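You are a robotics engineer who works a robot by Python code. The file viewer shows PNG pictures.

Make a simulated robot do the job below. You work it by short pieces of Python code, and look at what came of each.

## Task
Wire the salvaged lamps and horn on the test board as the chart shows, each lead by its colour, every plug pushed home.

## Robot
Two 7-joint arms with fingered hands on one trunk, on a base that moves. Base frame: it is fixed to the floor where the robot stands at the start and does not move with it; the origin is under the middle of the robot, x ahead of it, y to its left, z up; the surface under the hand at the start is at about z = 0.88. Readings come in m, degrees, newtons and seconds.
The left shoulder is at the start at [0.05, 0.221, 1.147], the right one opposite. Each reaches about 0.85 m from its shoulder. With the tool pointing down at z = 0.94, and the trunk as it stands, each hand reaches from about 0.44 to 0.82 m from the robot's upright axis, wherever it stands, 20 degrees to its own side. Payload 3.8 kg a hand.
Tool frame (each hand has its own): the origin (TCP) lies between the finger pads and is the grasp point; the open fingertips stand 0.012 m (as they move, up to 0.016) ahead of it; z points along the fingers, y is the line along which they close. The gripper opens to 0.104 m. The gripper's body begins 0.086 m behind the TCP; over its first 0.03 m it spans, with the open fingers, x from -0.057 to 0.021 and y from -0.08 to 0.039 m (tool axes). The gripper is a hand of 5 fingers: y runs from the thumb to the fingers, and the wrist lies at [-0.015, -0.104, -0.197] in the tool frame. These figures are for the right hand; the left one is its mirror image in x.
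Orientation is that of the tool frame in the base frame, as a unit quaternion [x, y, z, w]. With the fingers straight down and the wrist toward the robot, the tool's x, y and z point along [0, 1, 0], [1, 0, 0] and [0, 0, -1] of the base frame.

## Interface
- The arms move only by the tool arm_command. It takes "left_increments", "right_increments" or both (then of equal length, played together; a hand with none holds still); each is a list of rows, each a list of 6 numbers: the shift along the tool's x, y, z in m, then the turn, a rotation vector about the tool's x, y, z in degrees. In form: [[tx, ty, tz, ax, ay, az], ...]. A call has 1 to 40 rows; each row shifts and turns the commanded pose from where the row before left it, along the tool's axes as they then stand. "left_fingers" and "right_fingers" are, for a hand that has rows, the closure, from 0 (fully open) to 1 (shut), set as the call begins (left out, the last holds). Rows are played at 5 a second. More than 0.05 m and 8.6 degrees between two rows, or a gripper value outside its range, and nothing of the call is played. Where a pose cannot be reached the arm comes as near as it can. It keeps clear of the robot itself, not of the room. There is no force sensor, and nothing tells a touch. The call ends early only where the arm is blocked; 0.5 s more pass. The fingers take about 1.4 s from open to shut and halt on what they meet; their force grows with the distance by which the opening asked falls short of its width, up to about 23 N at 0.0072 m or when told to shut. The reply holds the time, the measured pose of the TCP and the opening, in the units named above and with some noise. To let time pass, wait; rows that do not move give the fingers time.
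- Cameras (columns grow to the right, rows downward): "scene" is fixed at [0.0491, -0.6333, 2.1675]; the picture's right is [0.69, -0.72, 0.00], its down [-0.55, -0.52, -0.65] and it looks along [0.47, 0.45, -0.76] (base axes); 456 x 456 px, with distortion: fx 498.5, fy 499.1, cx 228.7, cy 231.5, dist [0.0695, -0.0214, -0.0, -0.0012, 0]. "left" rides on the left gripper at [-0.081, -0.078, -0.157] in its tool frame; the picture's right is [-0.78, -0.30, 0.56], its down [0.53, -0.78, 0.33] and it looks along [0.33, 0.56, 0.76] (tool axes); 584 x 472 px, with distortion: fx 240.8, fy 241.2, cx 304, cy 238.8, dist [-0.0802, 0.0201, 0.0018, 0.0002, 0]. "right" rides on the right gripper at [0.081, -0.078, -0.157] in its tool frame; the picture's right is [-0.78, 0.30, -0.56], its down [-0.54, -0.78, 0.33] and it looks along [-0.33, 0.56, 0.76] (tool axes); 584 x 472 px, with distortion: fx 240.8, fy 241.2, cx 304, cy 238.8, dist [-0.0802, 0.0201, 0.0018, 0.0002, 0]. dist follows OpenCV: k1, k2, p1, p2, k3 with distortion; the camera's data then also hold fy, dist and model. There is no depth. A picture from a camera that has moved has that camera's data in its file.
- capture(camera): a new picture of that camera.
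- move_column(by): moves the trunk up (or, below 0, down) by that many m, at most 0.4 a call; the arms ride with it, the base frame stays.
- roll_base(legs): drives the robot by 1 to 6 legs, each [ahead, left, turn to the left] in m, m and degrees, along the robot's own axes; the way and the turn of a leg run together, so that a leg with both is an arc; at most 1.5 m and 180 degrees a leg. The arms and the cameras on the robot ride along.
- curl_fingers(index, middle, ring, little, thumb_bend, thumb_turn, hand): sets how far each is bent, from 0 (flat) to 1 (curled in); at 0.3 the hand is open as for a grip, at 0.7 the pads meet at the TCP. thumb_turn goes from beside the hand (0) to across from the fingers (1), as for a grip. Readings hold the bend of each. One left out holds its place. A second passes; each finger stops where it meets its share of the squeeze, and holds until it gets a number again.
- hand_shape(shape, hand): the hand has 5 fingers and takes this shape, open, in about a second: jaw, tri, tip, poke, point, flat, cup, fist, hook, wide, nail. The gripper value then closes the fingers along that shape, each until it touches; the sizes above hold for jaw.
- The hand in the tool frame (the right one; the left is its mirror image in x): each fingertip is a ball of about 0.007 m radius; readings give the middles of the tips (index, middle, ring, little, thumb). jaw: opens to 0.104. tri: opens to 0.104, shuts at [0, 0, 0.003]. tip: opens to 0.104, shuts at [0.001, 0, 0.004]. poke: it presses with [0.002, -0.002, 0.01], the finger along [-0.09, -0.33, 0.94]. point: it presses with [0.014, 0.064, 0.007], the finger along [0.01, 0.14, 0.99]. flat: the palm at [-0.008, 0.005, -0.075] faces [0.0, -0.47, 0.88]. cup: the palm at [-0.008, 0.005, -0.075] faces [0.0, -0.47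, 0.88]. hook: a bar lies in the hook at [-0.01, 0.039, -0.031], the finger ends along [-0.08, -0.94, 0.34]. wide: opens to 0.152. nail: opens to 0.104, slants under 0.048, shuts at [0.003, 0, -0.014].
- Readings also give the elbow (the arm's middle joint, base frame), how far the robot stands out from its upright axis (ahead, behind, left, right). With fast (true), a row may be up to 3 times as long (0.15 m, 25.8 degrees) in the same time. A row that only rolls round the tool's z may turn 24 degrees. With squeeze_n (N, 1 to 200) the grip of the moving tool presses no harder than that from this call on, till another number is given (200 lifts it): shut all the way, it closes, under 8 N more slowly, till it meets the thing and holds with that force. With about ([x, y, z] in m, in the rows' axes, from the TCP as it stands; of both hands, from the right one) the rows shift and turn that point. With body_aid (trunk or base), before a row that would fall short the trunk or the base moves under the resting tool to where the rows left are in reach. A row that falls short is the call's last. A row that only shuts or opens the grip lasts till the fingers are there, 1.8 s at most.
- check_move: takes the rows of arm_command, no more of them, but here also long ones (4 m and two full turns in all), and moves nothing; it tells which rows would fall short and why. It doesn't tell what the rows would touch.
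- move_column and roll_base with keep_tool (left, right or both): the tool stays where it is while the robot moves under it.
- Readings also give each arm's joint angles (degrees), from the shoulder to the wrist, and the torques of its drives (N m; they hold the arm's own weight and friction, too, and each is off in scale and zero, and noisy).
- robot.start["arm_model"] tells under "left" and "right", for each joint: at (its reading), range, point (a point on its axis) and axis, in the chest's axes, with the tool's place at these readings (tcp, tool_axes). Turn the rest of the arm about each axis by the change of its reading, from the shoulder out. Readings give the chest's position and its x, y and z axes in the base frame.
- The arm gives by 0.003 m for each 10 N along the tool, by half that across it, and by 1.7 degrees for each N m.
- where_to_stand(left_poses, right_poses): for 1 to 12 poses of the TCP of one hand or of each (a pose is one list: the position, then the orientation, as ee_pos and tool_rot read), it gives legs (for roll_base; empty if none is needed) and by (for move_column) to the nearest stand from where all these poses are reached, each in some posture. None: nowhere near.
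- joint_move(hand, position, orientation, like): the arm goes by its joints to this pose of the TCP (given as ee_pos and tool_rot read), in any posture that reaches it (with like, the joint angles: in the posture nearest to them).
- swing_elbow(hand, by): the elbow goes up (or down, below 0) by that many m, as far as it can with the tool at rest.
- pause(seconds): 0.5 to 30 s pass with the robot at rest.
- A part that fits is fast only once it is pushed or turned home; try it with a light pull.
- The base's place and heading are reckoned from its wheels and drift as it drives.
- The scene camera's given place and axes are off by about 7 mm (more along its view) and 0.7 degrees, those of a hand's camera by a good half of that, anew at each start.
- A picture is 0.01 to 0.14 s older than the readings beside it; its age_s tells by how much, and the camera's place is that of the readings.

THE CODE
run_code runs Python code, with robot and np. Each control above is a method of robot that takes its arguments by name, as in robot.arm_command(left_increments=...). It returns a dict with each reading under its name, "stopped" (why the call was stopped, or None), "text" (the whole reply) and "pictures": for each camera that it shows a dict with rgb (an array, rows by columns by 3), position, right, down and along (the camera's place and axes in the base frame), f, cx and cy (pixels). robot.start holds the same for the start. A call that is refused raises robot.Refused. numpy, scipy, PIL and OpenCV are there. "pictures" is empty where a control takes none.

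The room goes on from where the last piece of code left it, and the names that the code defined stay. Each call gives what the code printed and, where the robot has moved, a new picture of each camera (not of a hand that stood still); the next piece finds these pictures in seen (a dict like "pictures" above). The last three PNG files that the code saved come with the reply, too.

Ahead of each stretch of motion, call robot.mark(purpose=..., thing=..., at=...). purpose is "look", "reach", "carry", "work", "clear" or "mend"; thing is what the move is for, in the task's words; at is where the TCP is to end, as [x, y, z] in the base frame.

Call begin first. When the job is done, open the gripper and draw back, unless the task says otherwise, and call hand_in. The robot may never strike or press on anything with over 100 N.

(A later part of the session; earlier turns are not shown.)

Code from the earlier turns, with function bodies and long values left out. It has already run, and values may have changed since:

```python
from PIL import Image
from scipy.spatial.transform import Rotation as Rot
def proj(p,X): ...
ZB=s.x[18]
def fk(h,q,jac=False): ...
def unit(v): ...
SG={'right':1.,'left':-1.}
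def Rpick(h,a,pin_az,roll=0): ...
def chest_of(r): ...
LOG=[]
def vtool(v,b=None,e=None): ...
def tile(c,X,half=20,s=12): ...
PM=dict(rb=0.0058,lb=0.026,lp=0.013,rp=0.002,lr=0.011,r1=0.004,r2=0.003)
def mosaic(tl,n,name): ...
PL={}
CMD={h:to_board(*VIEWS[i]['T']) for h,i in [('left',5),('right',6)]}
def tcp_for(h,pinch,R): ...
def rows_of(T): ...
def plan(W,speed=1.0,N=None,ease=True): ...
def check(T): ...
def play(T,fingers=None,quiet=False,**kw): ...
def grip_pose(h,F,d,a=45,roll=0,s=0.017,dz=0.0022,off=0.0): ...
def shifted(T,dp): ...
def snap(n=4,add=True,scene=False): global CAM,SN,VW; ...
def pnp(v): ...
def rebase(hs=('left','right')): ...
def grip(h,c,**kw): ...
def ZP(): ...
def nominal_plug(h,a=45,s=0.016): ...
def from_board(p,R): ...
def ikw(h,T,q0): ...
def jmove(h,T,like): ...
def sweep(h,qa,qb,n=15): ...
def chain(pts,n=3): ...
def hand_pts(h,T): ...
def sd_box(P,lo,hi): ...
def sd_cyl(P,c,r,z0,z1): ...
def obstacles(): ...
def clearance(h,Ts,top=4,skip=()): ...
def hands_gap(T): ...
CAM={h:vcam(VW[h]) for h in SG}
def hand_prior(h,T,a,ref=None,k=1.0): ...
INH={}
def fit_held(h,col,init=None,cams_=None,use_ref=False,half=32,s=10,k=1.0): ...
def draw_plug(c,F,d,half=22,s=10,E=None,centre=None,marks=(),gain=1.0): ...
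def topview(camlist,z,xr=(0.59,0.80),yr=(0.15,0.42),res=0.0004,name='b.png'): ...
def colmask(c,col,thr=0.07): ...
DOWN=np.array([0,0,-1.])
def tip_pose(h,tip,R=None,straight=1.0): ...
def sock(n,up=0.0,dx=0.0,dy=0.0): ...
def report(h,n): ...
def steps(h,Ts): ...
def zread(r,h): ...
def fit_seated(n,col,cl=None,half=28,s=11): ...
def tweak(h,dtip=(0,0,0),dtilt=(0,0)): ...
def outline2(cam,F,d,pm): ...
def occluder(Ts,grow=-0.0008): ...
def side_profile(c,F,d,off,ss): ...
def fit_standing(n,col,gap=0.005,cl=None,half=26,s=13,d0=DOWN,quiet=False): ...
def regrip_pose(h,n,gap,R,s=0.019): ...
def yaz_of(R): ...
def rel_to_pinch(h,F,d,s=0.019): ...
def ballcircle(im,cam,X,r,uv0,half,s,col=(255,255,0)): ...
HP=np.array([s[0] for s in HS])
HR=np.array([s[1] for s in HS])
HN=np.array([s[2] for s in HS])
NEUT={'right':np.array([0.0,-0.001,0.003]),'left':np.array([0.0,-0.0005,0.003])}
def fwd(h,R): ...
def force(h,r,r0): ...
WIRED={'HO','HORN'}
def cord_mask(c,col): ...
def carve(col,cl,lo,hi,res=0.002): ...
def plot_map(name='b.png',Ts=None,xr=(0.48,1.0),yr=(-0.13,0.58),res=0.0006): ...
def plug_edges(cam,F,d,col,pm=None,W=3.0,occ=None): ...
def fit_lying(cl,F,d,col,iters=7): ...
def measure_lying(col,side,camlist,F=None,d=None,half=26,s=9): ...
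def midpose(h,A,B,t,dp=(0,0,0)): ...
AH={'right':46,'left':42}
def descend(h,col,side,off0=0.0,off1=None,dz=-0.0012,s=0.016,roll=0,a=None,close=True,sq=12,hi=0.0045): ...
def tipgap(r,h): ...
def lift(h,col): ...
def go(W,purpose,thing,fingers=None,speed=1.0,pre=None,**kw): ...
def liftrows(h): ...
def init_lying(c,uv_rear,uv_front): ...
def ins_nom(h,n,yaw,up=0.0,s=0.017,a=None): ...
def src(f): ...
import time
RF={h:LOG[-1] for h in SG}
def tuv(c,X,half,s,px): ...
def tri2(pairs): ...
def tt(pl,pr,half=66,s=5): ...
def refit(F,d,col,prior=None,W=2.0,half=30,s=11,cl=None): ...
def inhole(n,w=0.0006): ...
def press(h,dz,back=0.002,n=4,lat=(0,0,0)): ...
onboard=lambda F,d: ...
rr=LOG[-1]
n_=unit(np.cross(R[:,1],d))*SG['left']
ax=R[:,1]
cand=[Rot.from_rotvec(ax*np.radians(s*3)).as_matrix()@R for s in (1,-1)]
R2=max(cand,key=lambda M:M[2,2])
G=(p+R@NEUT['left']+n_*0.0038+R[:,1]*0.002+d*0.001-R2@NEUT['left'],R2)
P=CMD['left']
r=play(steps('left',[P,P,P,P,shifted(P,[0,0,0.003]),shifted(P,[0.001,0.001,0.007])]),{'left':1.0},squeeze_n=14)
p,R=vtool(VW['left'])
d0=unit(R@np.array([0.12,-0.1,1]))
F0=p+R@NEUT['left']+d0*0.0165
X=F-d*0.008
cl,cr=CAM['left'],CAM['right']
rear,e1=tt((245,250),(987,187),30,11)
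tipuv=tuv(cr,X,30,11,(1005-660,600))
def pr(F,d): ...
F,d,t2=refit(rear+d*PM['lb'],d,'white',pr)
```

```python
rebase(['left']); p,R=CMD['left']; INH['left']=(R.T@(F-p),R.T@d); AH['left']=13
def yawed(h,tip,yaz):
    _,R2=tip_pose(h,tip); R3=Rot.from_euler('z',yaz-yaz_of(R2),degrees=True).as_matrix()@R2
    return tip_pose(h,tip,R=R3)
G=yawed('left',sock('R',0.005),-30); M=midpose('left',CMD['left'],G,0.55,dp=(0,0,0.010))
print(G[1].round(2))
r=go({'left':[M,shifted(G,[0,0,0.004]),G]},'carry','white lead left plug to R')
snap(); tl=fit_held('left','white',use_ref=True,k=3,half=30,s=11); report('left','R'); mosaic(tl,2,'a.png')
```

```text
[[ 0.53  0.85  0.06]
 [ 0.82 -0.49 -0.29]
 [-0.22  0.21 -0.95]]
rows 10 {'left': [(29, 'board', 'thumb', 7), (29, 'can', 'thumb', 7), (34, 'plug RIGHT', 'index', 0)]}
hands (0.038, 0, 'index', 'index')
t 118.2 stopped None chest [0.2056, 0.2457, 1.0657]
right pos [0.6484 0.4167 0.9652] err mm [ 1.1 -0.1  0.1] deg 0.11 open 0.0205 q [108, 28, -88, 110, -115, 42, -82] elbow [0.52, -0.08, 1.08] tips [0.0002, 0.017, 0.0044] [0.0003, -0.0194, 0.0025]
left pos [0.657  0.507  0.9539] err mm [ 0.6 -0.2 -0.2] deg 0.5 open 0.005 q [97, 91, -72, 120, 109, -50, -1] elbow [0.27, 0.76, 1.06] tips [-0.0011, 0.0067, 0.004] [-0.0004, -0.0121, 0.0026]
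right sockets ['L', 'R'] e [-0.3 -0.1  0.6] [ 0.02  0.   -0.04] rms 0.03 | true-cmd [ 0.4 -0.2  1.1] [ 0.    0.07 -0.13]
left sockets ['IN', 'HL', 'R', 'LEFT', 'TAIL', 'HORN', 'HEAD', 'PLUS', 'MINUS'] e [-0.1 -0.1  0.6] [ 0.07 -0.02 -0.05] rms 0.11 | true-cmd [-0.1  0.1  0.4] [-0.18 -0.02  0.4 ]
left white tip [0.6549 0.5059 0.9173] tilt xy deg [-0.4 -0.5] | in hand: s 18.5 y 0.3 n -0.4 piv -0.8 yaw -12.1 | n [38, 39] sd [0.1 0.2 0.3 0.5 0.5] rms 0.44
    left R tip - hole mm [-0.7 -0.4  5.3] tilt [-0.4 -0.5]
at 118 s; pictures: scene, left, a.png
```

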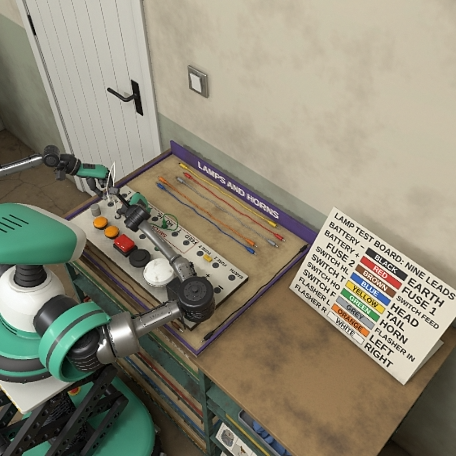

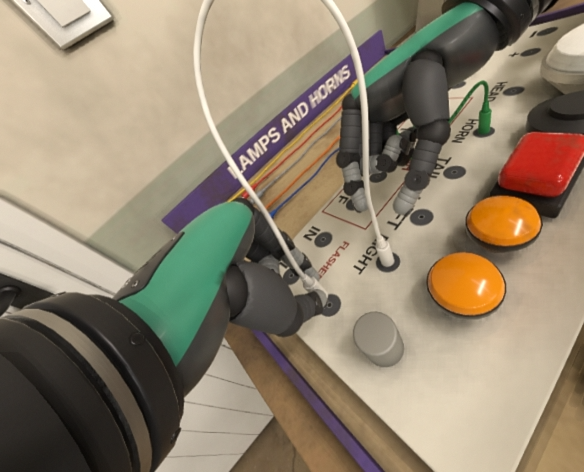

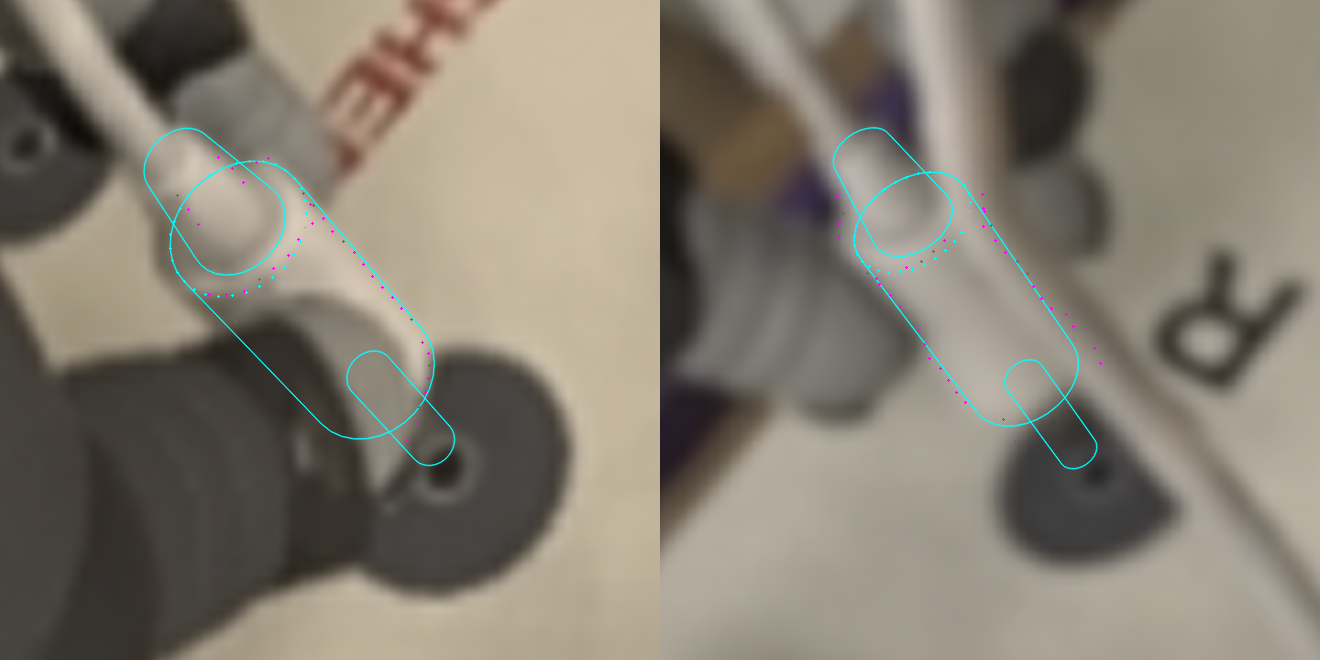

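```python
def aim(h,n,up,gain=1.0):
    p,R=vtool(VW[h]); Ft,dt=INH[h]; e=p+R@(Ft+dt*PM['lp'])-sock(n,up); e[:2]*=gain
    return shifted(CMD[h],-e)
robot.mark(purpose='work',thing='white plug into R',at=[float(x) for x in from_board(*aim('left','R',-0.0135))[0]])
A=aim('left','R',0.0010); r=play(steps('left',[midpose('left',CMD['left'],A,0.6),A]),quiet=True); RF['left']=r
snap(add=False); tl=fit_held('left','white',use_ref=True,k=2,half=30,s=11); e=report('left','R')
if np.linalg.norm(e[:2])<0.0011:
    A=aim('left','R',0.0005,0.7); r=play(steps('left',[A,shifted(A,[0,0,-0.002]),shifted(A,[0,0,-0.0042])]),quiet=True); print(force('left',r,RF['left'])[0])
    snap(add=False); tl+=fit_held('left','white',use_ref=True,k=3,half=30,s=11); e=report('left','R')
mosaic(tl,2,'a.png')
```

```text
right sockets ['L'] e [0.  0.2 0.1] [ 0.01 -0.    0.  ] rms 0.0 | true-cmd [0.7 0.1 0.8] [-0.    0.06 -0.09]
left sockets ['IN', 'HL', 'R', 'LEFT', 'TAIL', 'HORN', 'HEAD', 'PLUS', 'MINUS'] e [-0.2 -1.7  0.5] [0.04 0.02 0.01] rms 0.11 | true-cmd [-0.  -0.2  0.8] [-0.19 -0.    0.39]
left white tip [0.6567 0.506  0.9138] tilt xy deg [ 1.3 -1. ] | in hand: s 18.2 y 0.3 n -0.2 piv -0.3 yaw -10.4 | n [34, 40] sd [0.2 0.2 0.2 0.5 0.5] rms 0.41
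    left R tip - hole mm [ 1.1 -0.3  1.8] tilt [ 1.3 -1. ]
at 119 s; pictures: scene, left, a.png
```

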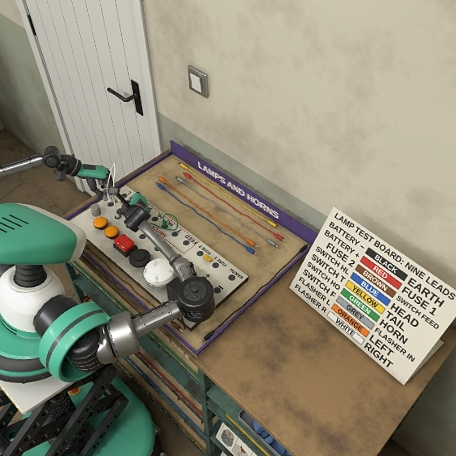

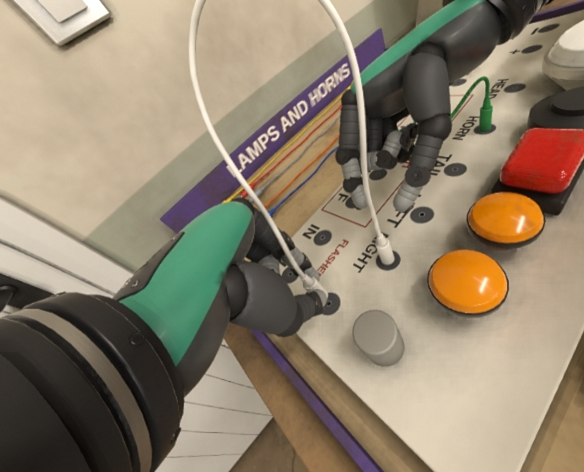

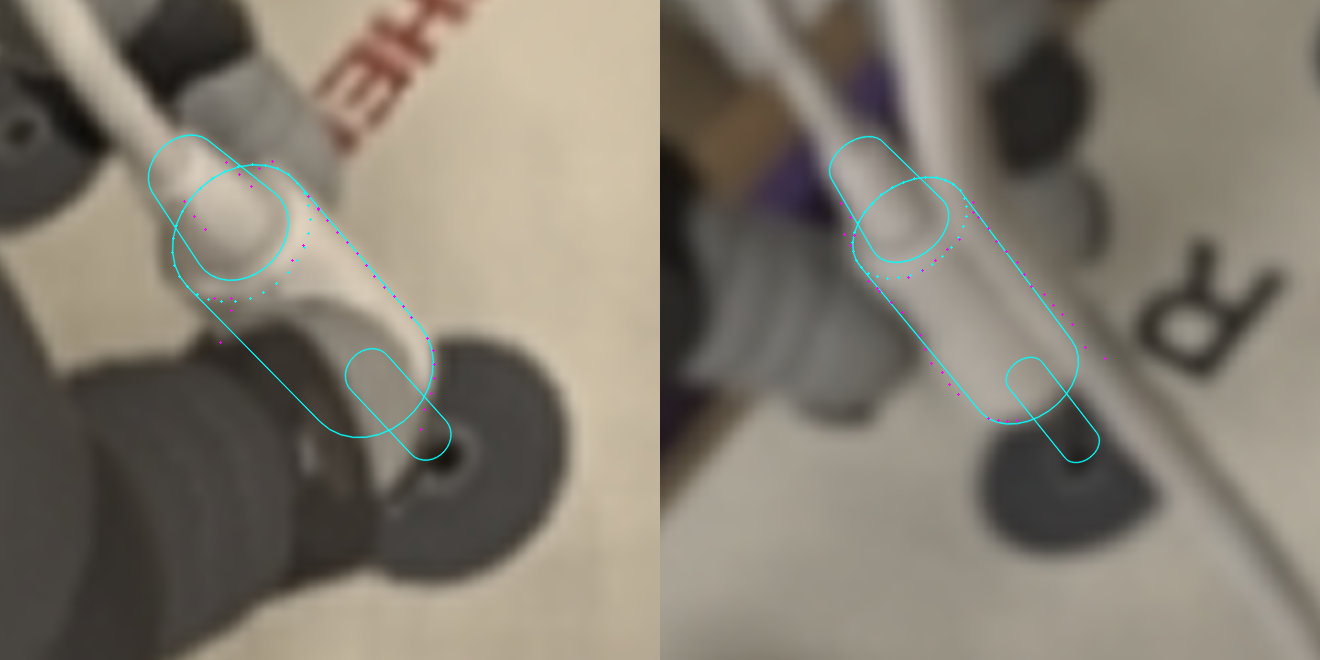

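```python
A=aim('left','R',0.0005,0.5); r=play(steps('left',[A,shifted(A,[0,0,-0.002]),shifted(A,[0,0,-0.0045])]),quiet=True); print(force('left',r,RF['left'])[0],tipgap(r,'left'))
snap(add=False); tl=fit_held('left','white',use_ref=True,k=3,half=30,s=11); e=report('left','R'); mosaic(tl,2,'a.png')
```

```text
[-0.1  0.1 -1.1] 18.9
right sockets ['L', 'R'] e [-0.  -0.1  0.4] [ 0.01 -0.06  0.04] rms 0.03 | true-cmd [ 0.4 -0.2  1.1] [-0.   -0.   -0.05]
left sockets ['IN', 'HL', 'FUSE2', 'LEFT', 'TAIL', 'HORN', 'HEAD', 'PLUS', 'MINUS'] e [-0.9 -0.2  0.5] [ 0.02 -0.07  0.01] rms 0.1 | true-cmd [-0.9 -0.4  1.1] [-0.16 -0.02  0.41]
left white tip [0.6557 0.5068 0.907 ] tilt xy deg [ 3.4 -0.2] | in hand: s 19.4 y -0.7 n -0.2 piv 1.4 yaw -8.9 | n [33, 32] sd [0.2 0.2 0.3 0.6 0.6] rms 0.44
    left R tip - hole mm [ 0.1  0.5 -5. ] tilt [ 3.4 -0.2]
at 120 s; pictures: scene, left, a.png
```

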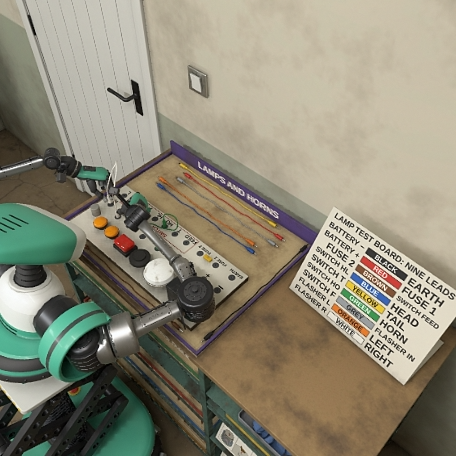

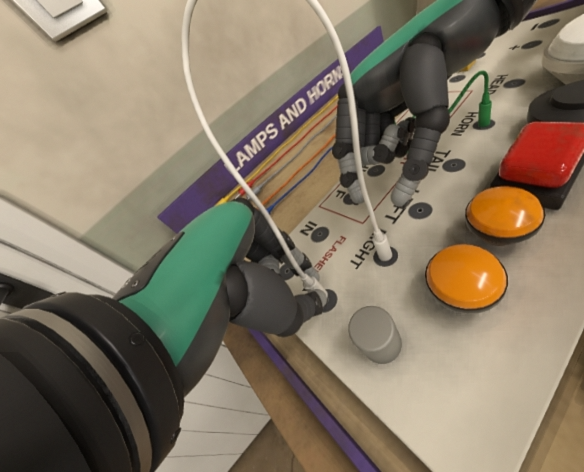

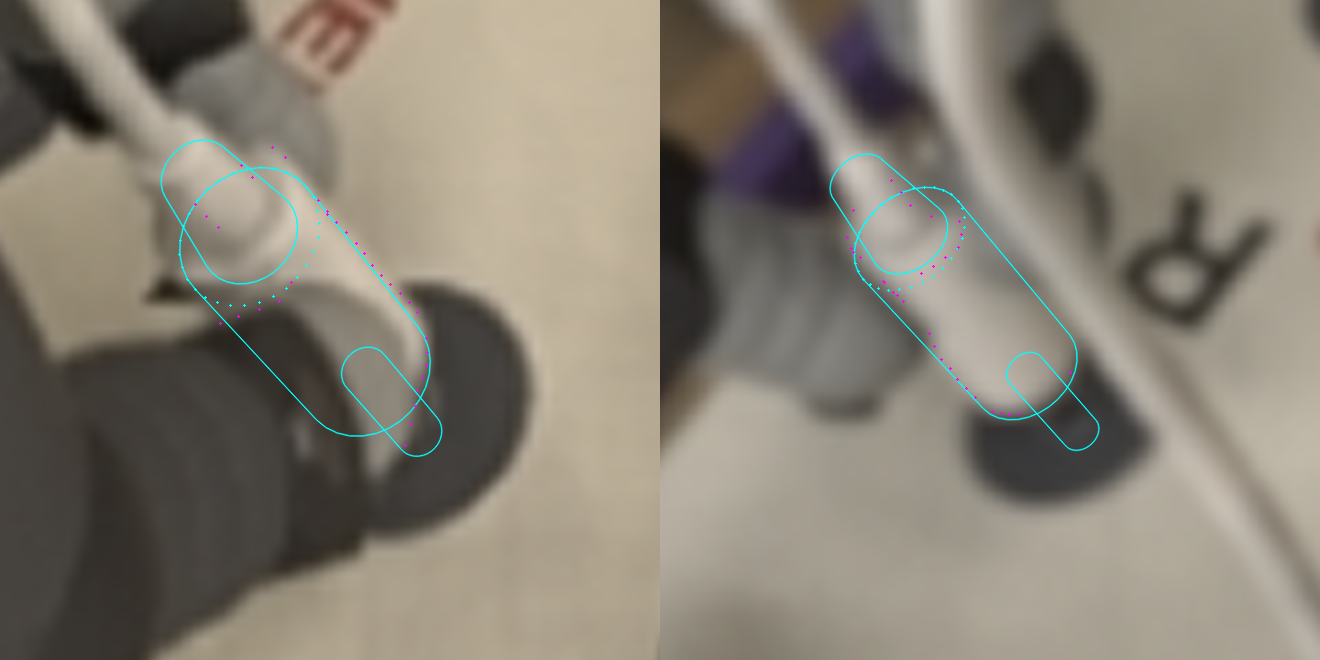

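```python
r=play(steps('left',press('left',0.019,back=0.0007,n=5,lat=(0.0008,0,0))),{'left':1.0},quiet=True,squeeze_n=20)
print('gap',tipgap(r,'left'),'force',force('left',r,RF['left'])); snap(add=False)
F2,d2,tl=refit(sock('R',0.001),DOWN,'white',inhole('R')); rel_to_pinch('left',F2,d2,0.0185); print('gap mm',(F2[2]-ZB)*1e3); mosaic(tl,2,'a.png')
```

```text
gap 19.2 force (array([  2.4,  -1.4, -13.1]), array([ 0.2,  0.1, -0.2,  0. , -0.1,  0. ,  0.1]))
right sockets ['L'] e [ 0.2 -0.4 -0.1] [-0.01 -0.   -0.02] rms 0.0 | true-cmd [-1.  -0.9  2.4] [ 0.03  0.05 -0.01]
left sockets ['IN', 'HL', 'FUSE2', 'EARTH', 'LEFT', 'TAIL', 'HORN', 'HEAD', 'PLUS', 'MINUS'] e [-0.5 -0.2  1.3] [ 0.05 -0.   -0.03] rms 0.11 | true-cmd [-1.5 -0.7  8.3] [-0.27 -0.37  0.5 ]
white face [0.6567 0.5061 0.9109] tip [0.6565 0.5056 0.8974] tilt 2.3 az -110 [38, 40] [0.2  0.18 0.24 0.56 0.55] 0.46
   plug rel. to pads mm: along 1.1 y 0.7 outward -0.3
gap mm -1.1810289641390748
at 121 s; pictures: scene, left, a.png
```

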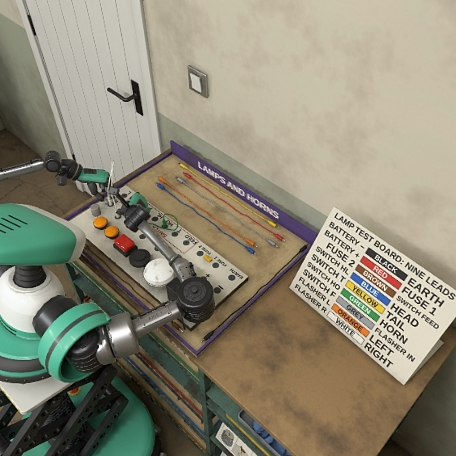

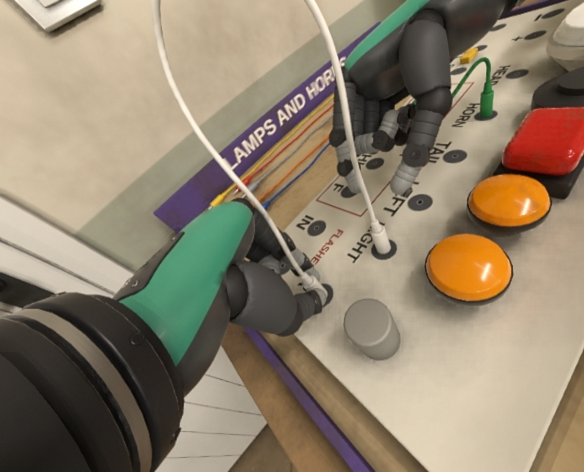

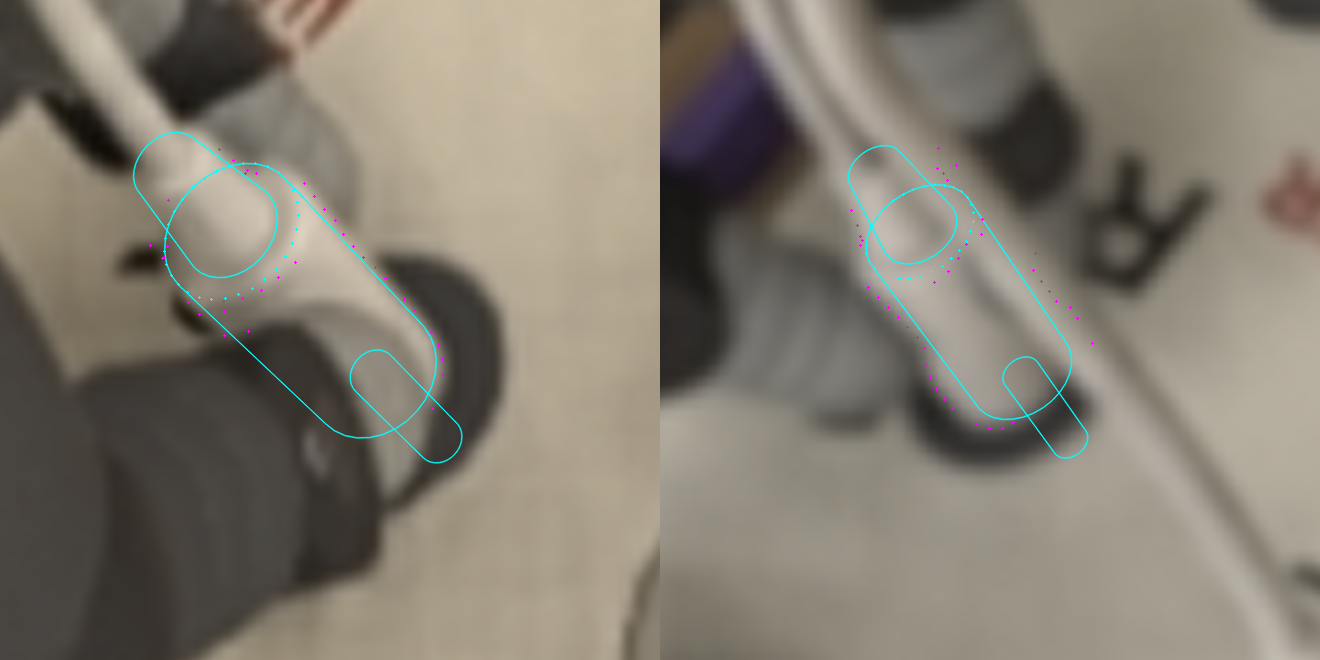

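```python
P=CMD['left']
r=play(steps('left',[shifted(P,[-0.0005,-0.0003,0.006]),shifted(P,[-0.001,-0.0006,0.012])]),quiet=True)
print('gap',tipgap(r,'left'),'force',force('left',r,RF['left'])); snap(add=False,scene=True)
F2,d2,tl=refit(sock('R',0.000),DOWN,'white',inhole('R')); print('gap mm',(F2[2]-ZB)*1e3)
F3,d3,t3=refit(sock('RIGHT',0.000),DOWN,'white',inhole('RIGHT')); print('gap mm',(F3[2]-ZB)*1e3)
mosaic(tl+t3,2,'a.png')
Image.fromarray(np.hstack([CAM['left']['rgb'],CAM['right']['rgb']])).save('b.png')
print(sorted(set(HN)),len(HP)); 
for n in sorted(set(HN)): print(n,HP[np.array(HN)==n].mean(0).round(3),HR[np.array(HN)==n].max())
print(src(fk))
```

```text
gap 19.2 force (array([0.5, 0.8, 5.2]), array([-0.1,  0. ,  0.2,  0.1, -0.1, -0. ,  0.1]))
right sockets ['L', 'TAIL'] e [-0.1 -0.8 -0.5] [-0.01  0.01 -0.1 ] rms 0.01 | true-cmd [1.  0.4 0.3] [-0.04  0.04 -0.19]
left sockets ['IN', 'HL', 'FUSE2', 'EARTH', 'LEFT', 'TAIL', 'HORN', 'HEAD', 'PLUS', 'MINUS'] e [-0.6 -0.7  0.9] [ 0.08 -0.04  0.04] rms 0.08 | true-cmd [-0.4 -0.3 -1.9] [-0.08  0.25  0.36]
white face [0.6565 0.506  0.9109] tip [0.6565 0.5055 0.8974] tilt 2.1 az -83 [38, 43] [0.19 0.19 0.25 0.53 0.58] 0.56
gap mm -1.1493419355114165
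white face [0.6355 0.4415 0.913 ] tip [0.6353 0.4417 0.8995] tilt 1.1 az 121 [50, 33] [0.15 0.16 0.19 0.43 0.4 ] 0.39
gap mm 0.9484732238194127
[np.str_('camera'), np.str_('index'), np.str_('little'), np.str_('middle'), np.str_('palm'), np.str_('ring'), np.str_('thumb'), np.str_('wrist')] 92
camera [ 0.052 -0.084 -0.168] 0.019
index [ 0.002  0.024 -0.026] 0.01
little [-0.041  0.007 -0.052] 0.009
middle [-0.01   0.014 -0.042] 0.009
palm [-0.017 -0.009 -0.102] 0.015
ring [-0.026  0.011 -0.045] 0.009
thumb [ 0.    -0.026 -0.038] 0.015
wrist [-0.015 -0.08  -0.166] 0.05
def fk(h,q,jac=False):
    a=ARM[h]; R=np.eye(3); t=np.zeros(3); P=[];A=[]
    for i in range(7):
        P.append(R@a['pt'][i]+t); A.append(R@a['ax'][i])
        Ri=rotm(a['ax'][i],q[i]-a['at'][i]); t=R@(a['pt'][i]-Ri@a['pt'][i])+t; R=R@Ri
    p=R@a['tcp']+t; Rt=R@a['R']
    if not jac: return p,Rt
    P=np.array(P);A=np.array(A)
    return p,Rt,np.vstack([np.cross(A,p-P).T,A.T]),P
at 122 s; pictures: scene, a.png, b.png
```

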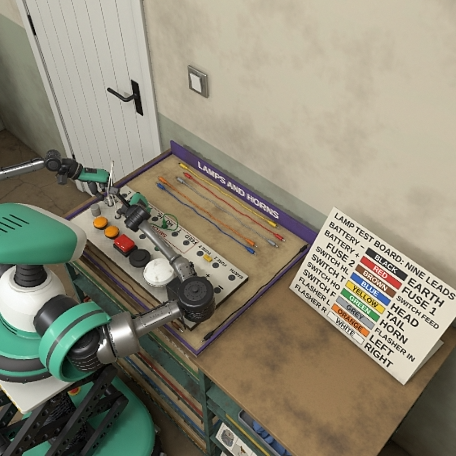

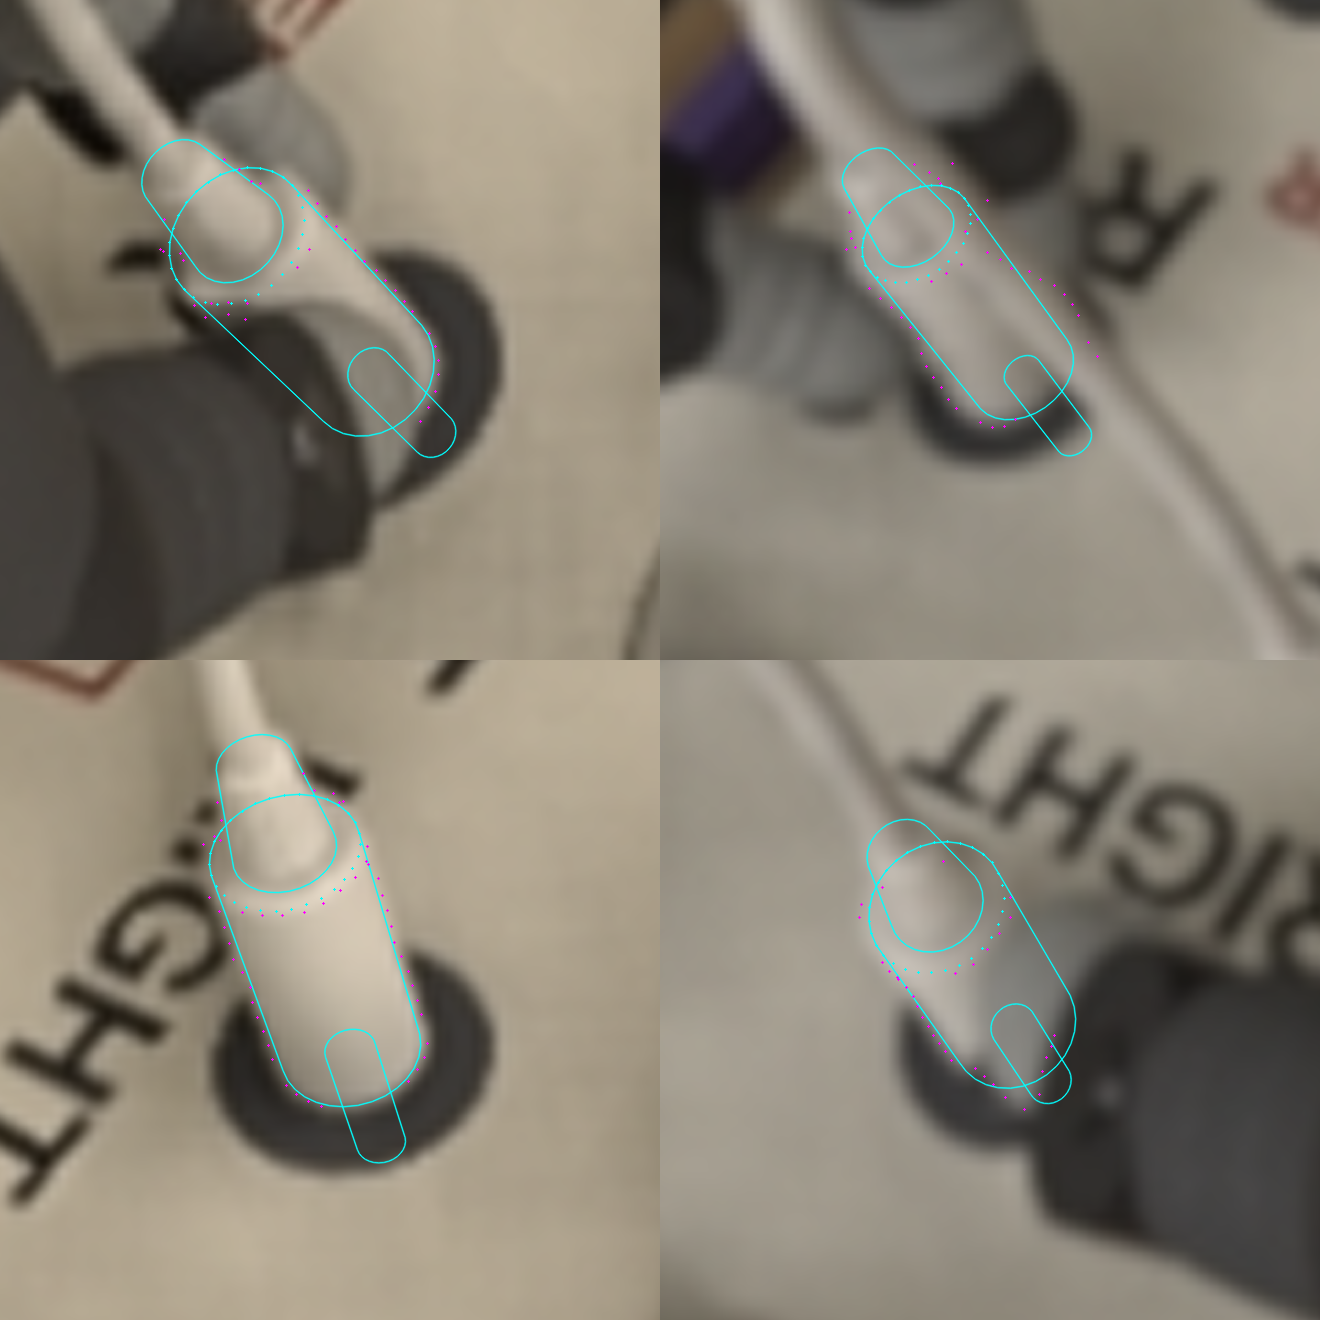

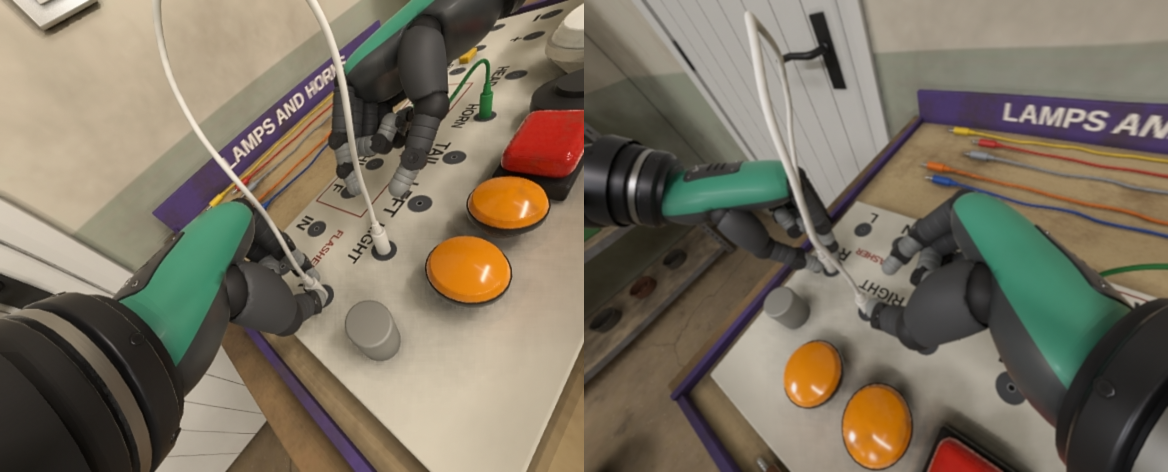

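```python
WIRED.add('R'); P=CMD['left']; b=np.array([0.5,0.86,0])
W=[shifted(P,b*0.012+[0,0,0.003]),shifted(P,b*0.045+[0,0,0.022])]
T=plan({'left':W},N=4); T={'left':[P,P]+T['left'][1:]}
print(clearance('left',T['left'][2:],3,skip=('plug R',))); r=check(T)
robot.mark(purpose='clear',thing='white plug in R',at=[float(x) for x in from_board(*W[-1])[0]])
r=play(T,{'left':0.8}); snap(scene=True)
Image.fromarray(np.hstack([CAM['left']['rgb'],CAM['right']['rgb']])).save('b.png')
Image.fromarray(tile(CAM['scene'],np.array([0.68,0.40,0.98]),75,6)).save('c.png')
```

```text
[(14, 'board', 'thumb', 0), (32, 'can', 'thumb', 0), (34, 'tray', 'thumb', 0)]
every row is in reach
left fingertips at the last pose, as now bent (base frame): [[0.684, 0.538, 0.957], [0.677, 0.569, 1.013], [0.684, 0.585, 1.015], [0.689, 0.598, 1.017], [0.669, 0.549, 0.954]]
t 124.0 stopped None chest [0.2042, 0.2462, 1.0658]
right pos [0.6485 0.4181 0.966 ] err mm [1.2 1.3 0.9] deg 0.11 open 0.0205 q [108, 28, -88, 110, -115, 42, -82] elbow [0.52, -0.08, 1.08] tips [0.0002, 0.017, 0.0044] [0.0003, -0.0194, 0.0025]
left pos [0.6801 0.5464 0.9583] err mm [ 0.8 -0.1 -0.8] deg 0.47 open 0.0232 q [95, 89, -70, 111, 114, -53, -10] elbow [0.28, 0.76, 1.06] tips [0.0002, 0.0185, 0.0051] [0.0, -0.0181, 0.0028]
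right sockets ['L'] e [-0.2  0.1 -0.1] [-0.    0.01  0.01] rms 0.0 | true-cmd [ 0.2 -0.1  1.3] [-0.04  0.03 -0.06]
left sockets ['L', 'IN', 'F', 'HL', 'LEFT', 'TAIL', 'HORN', 'HEAD', 'PLUS'] e [-0.2  0.1  0.6] [ 0.04 -0.02 -0.02] rms 0.1 | true-cmd [-0.1 -0.4 -0.4] [-0.18 -0.01  0.37]
at 124 s; pictures: scene, left, b.png, c.png
```

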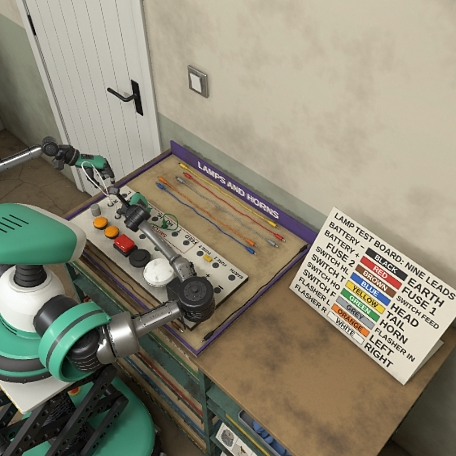

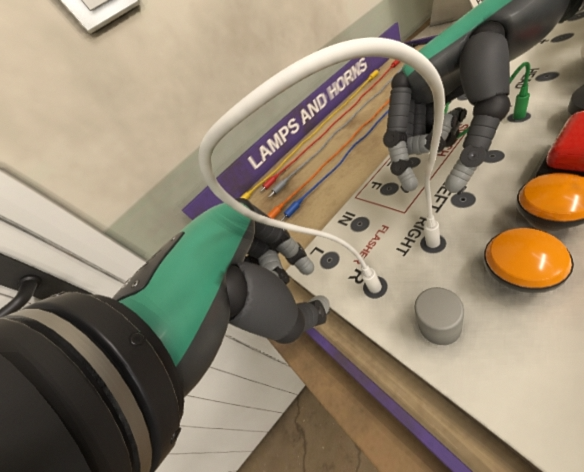

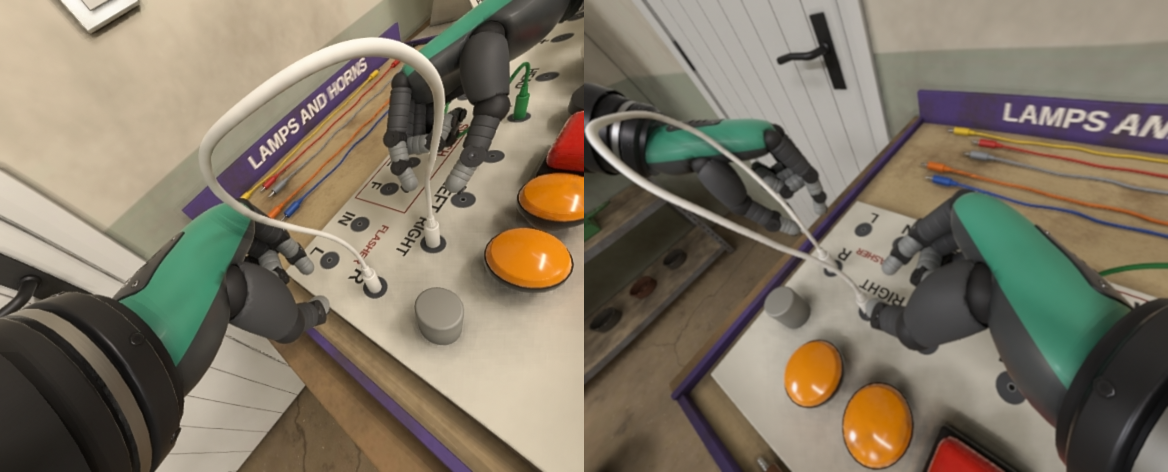

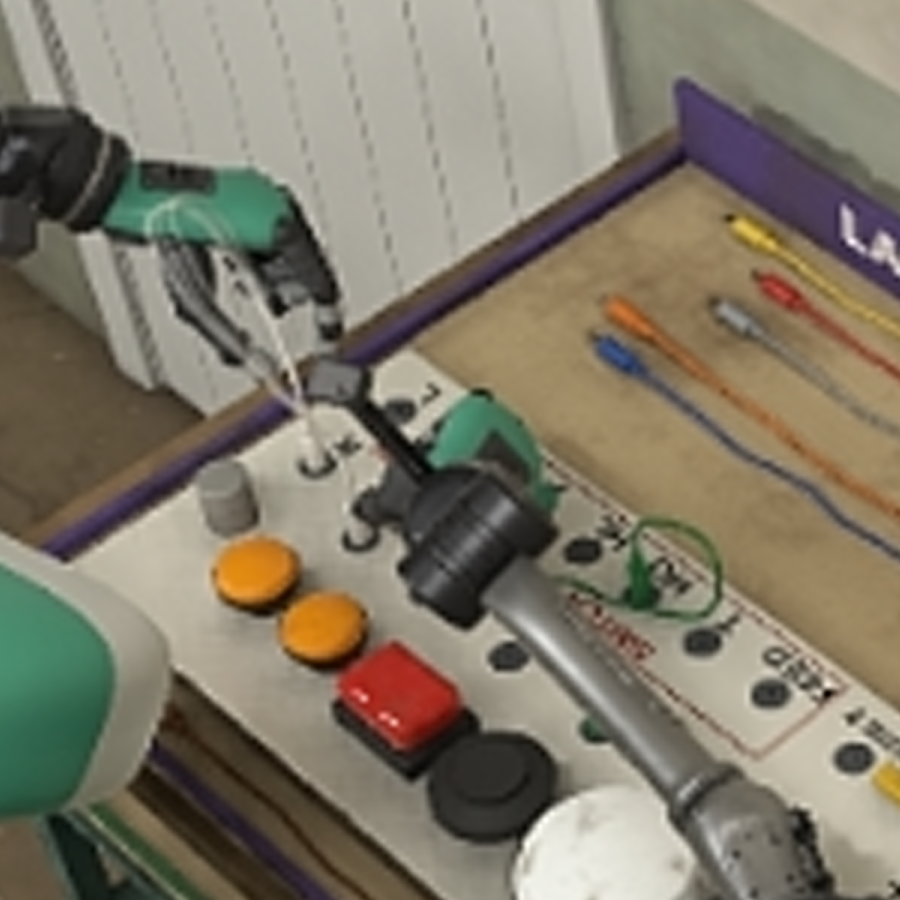

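```python
time.sleep(1.5); snap(add=False,scene=True)
Image.fromarray(np.hstack([CAM['left']['rgb'],CAM['right']['rgb']])).save('b.png')
Image.fromarray(tile(CAM['scene'],np.array([0.68,0.45,0.98]),75,6)).save('c.png')
```

```text
right sockets ['L'] e [-0.2  0.1 -0.1] [-0.    0.01  0.01] rms 0.0 | true-cmd [ 0.2 -0.1  1.3] [-0.04  0.03 -0.06]
left sockets ['L', 'IN', 'F', 'HL', 'LEFT', 'TAIL', 'HORN', 'HEAD', 'PLUS'] e [-0.2  0.1  0.6] [ 0.03 -0.02 -0.02] rms 0.09 | true-cmd [-0.1 -0.4 -0.4] [-0.18 -0.01  0.37]
at 124 s; pictures: b.png, c.png
```

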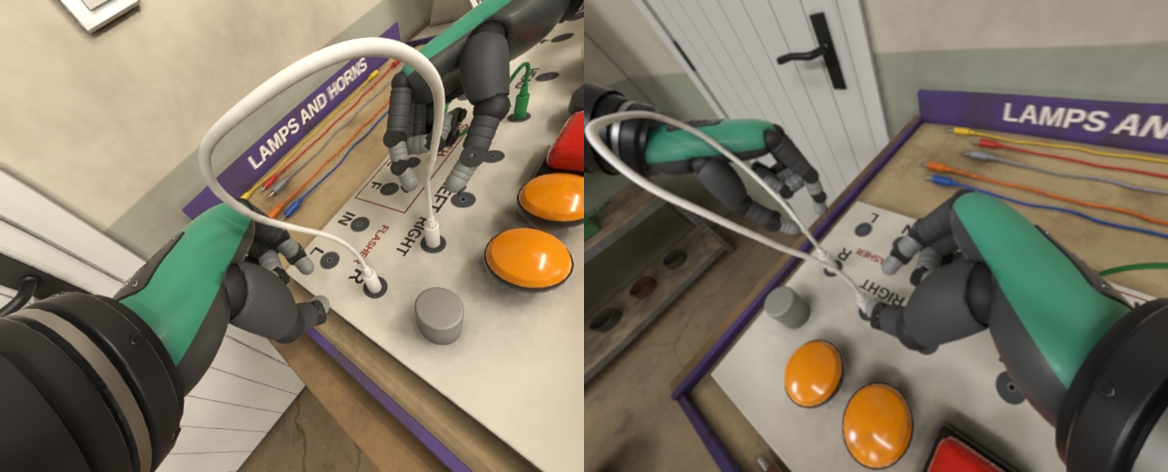

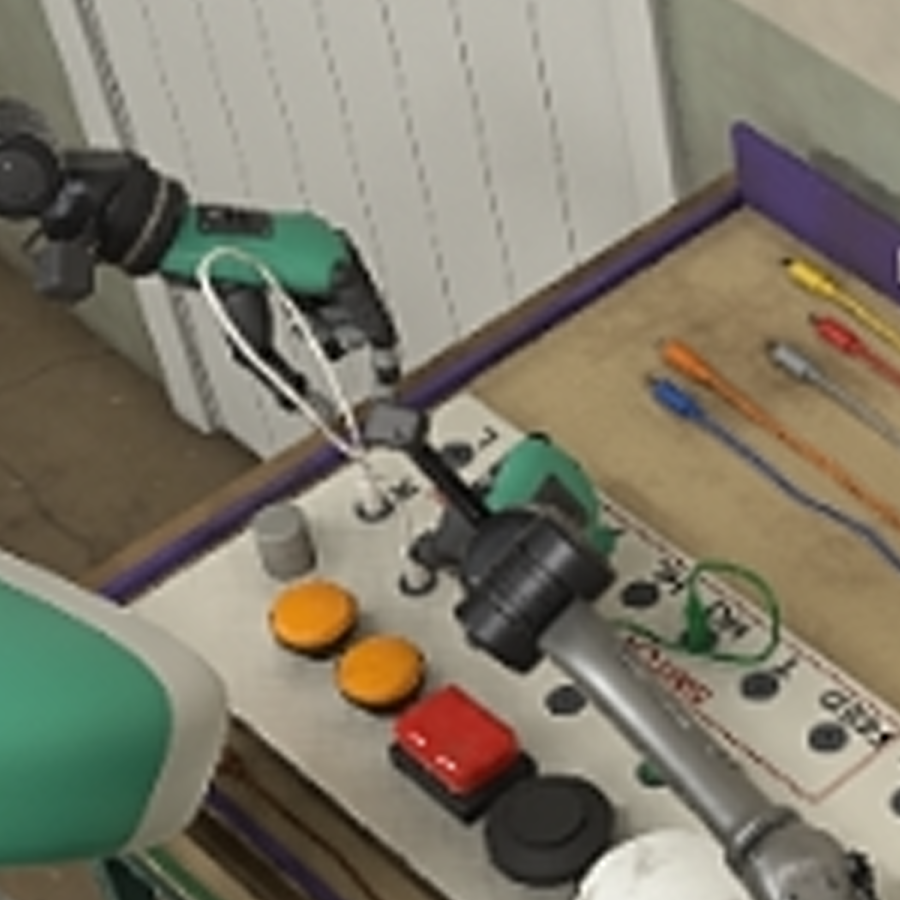

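```python
cl,cr,cs=CAM['left'],CAM['right'],CAM['scene']
tl=[]
for col in ['blue','orange','grey','red','yellow']:
    F,d=PL[col,'L']; tl+=[draw_plug(c,F,d,16,10) for c in (cl,cr)]
mosaic(tl,4,'a.png')
rr=LOG[-1]; cp,cR=chest_of(rr)
for a in (40,45,50):
    GL=grip_pose('left',*PL['grey','L'],a=a,roll=1,dz=-0.001,s=0.016); GR=grip_pose('right',*PL['grey','R'],a=a,roll=1,dz=-0.001,s=0.016)
    print(a,hands_gap({'left':[GL],'right':[GR]}),clearance('left',GL,3),clearance('right',GR,3))
    WL=[tcp_for('left',[0.80,0.53,1.02],Rpick('left',80,80)),shifted(GL,[0,0,0.025]),GL]
    WR=[shifted(CMD['right'],[0.02,-0.03,0.07]),tcp_for('right',[0.82,0.12,1.04],Rpick('right',90,-85)),shifted(GR,[0,0,0.025]),GR]
    T=plan({'left':WL,'right':WR}); print(len(T['left']),robot.check_move(**{h+'_increments':rows_of(t) for h,t in T.items()})['text'])
```

```text
Traceback (most recent call last):
  File "code121", line 4, in <module>
    F,d=PL[col,'L']; tl+=[draw_plug(c,F,d,16,10) for c in (cl,cr)]
        ~~^^^^^^^^^
KeyError: ('blue', 'L')
at 124 s; pictures: none, as the robot has not moved
```

```python
print(list(PL))
sL,sR=('left','right') if ('grey','left') in PL else [k[1] for k in PL if k[0]=='grey']
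tl=[]
for col in ['blue','orange','grey','red','yellow']:
    F,d=PL[col,sL]; tl+=[draw_plug(c,F,d,16,10) for c in (cl,cr)]
mosaic(tl,4,'a.png')
rr=LOG[-1]; cp,cR=chest_of(rr)
for a in (40,45,50):
    GL=grip_pose('left',*PL['grey',sL],a=a,roll=1,dz=-0.001,s=0.016); GR=grip_pose('right',*PL['grey',sR],a=a,roll=1,dz=-0.001,s=0.016)
    print(a,hands_gap({'left':[GL],'right':[GR]}),clearance('left',GL,3),clearance('right',GR,3))
    WL=[tcp_for('left',[0.80,0.53,1.02],Rpick('left',80,80)),shifted(GL,[0,0,0.025]),GL]
    WR=[shifted(CMD['right'],[0.02,-0.03,0.07]),tcp_for('right',[0.82,0.12,1.04],Rpick('right',89,-85)),shifted(GR,[0,0,0.025]),GR]
    T=plan({'left':WL,'right':WR}); print(len(T['left']),robot.check_move(**{h+'_increments':rows_of(t) for h,t in T.items()})['text'])
```

```text
[('yellow', 'left'), ('yellow', 'right'), ('red', 'left'), ('red', 'right'), ('grey', 'left'), ('grey', 'right'), ('orange', 'left'), ('orange', 'right'), ('blue', 'left'), ('blue', 'right'), ('white', 'left'), ('white', 'right'), ('green', 'left'), ('green', 'right'), ('brown', 'left'), ('brown', 'right'), ('black', 'near'), ('black', 'far')]
40 (0.027, 0, 'camera', 'camera') [(-2, 'tray', 'thumb'), (43, 'wall', 'index'), (55, 'cord green', 'wrist')] [(-2, 'tray', 'thumb'), (40, 'wall', 'index'), (72, 'room', 'index')]
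21 every row is in reach
left fingertips at the last pose, as now bent (base frame): [[0.938, 0.426, 0.897], [0.916, 0.392, 0.936], [0.913, 0.396, 0.955], [0.912, 0.399, 0.967], [0.902, 0.425, 0.897]]
right fingertips at the last pose, as now bent (base frame): [[0.939, -0.009, 0.896], [0.919, 0.026, 0.936], [0.916, 0.021, 0.953], [0.915, 0.02, 0.966], [0.903, -0.007, 0.897]]
45 (0.036, 0, 'camera', 'camera') [(-2, 'tray', 'thumb'), (43, 'wall', 'index'), (64, 'cord green', 'wrist')] [(-2, 'tray', 'thumb'), (40, 'wall', 'index'), (72, 'room', 'index')]
20 every row is in reach
left fingertips at the last pose, as now bent (base frame): [[0.939, 0.426, 0.897], [0.916, 0.395, 0.939], [0.913, 0.402, 0.957], [0.912, 0.405, 0.969], [0.903, 0.425, 0.897]]
right fingertips at the last pose, as now bent (base frame): [[0.939, -0.009, 0.897], [0.919, 0.022, 0.94], [0.915, 0.016, 0.956], [0.914, 0.013, 0.969], [0.903, -0.007, 0.897]]
50 (0.048, 0, 'camera', 'camera') [(-1, 'tray', 'thumb'), (43, 'wall', 'index'), (74, 'cord green', 'wrist')] [(-1, 'tray', 'thumb'), (41, 'wall', 'index'), (73, 'room', 'index')]
20 every row is in reach
left fingertips at the last pose, as now bent (base frame): [[0.938, 0.426, 0.897], [0.916, 0.399, 0.942], [0.912, 0.407, 0.959], [0.911, 0.411, 0.97], [0.902, 0.425, 0.897]]
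right fingertips at the last pose, as now bent (base frame): [[0.939, -0.009, 0.897], [0.919, 0.019, 0.942], [0.915, 0.011, 0.958], [0.914, 0.007, 0.97], [0.904, -0.007, 0.897]]
at 124 s; pictures: scene, a.png
```

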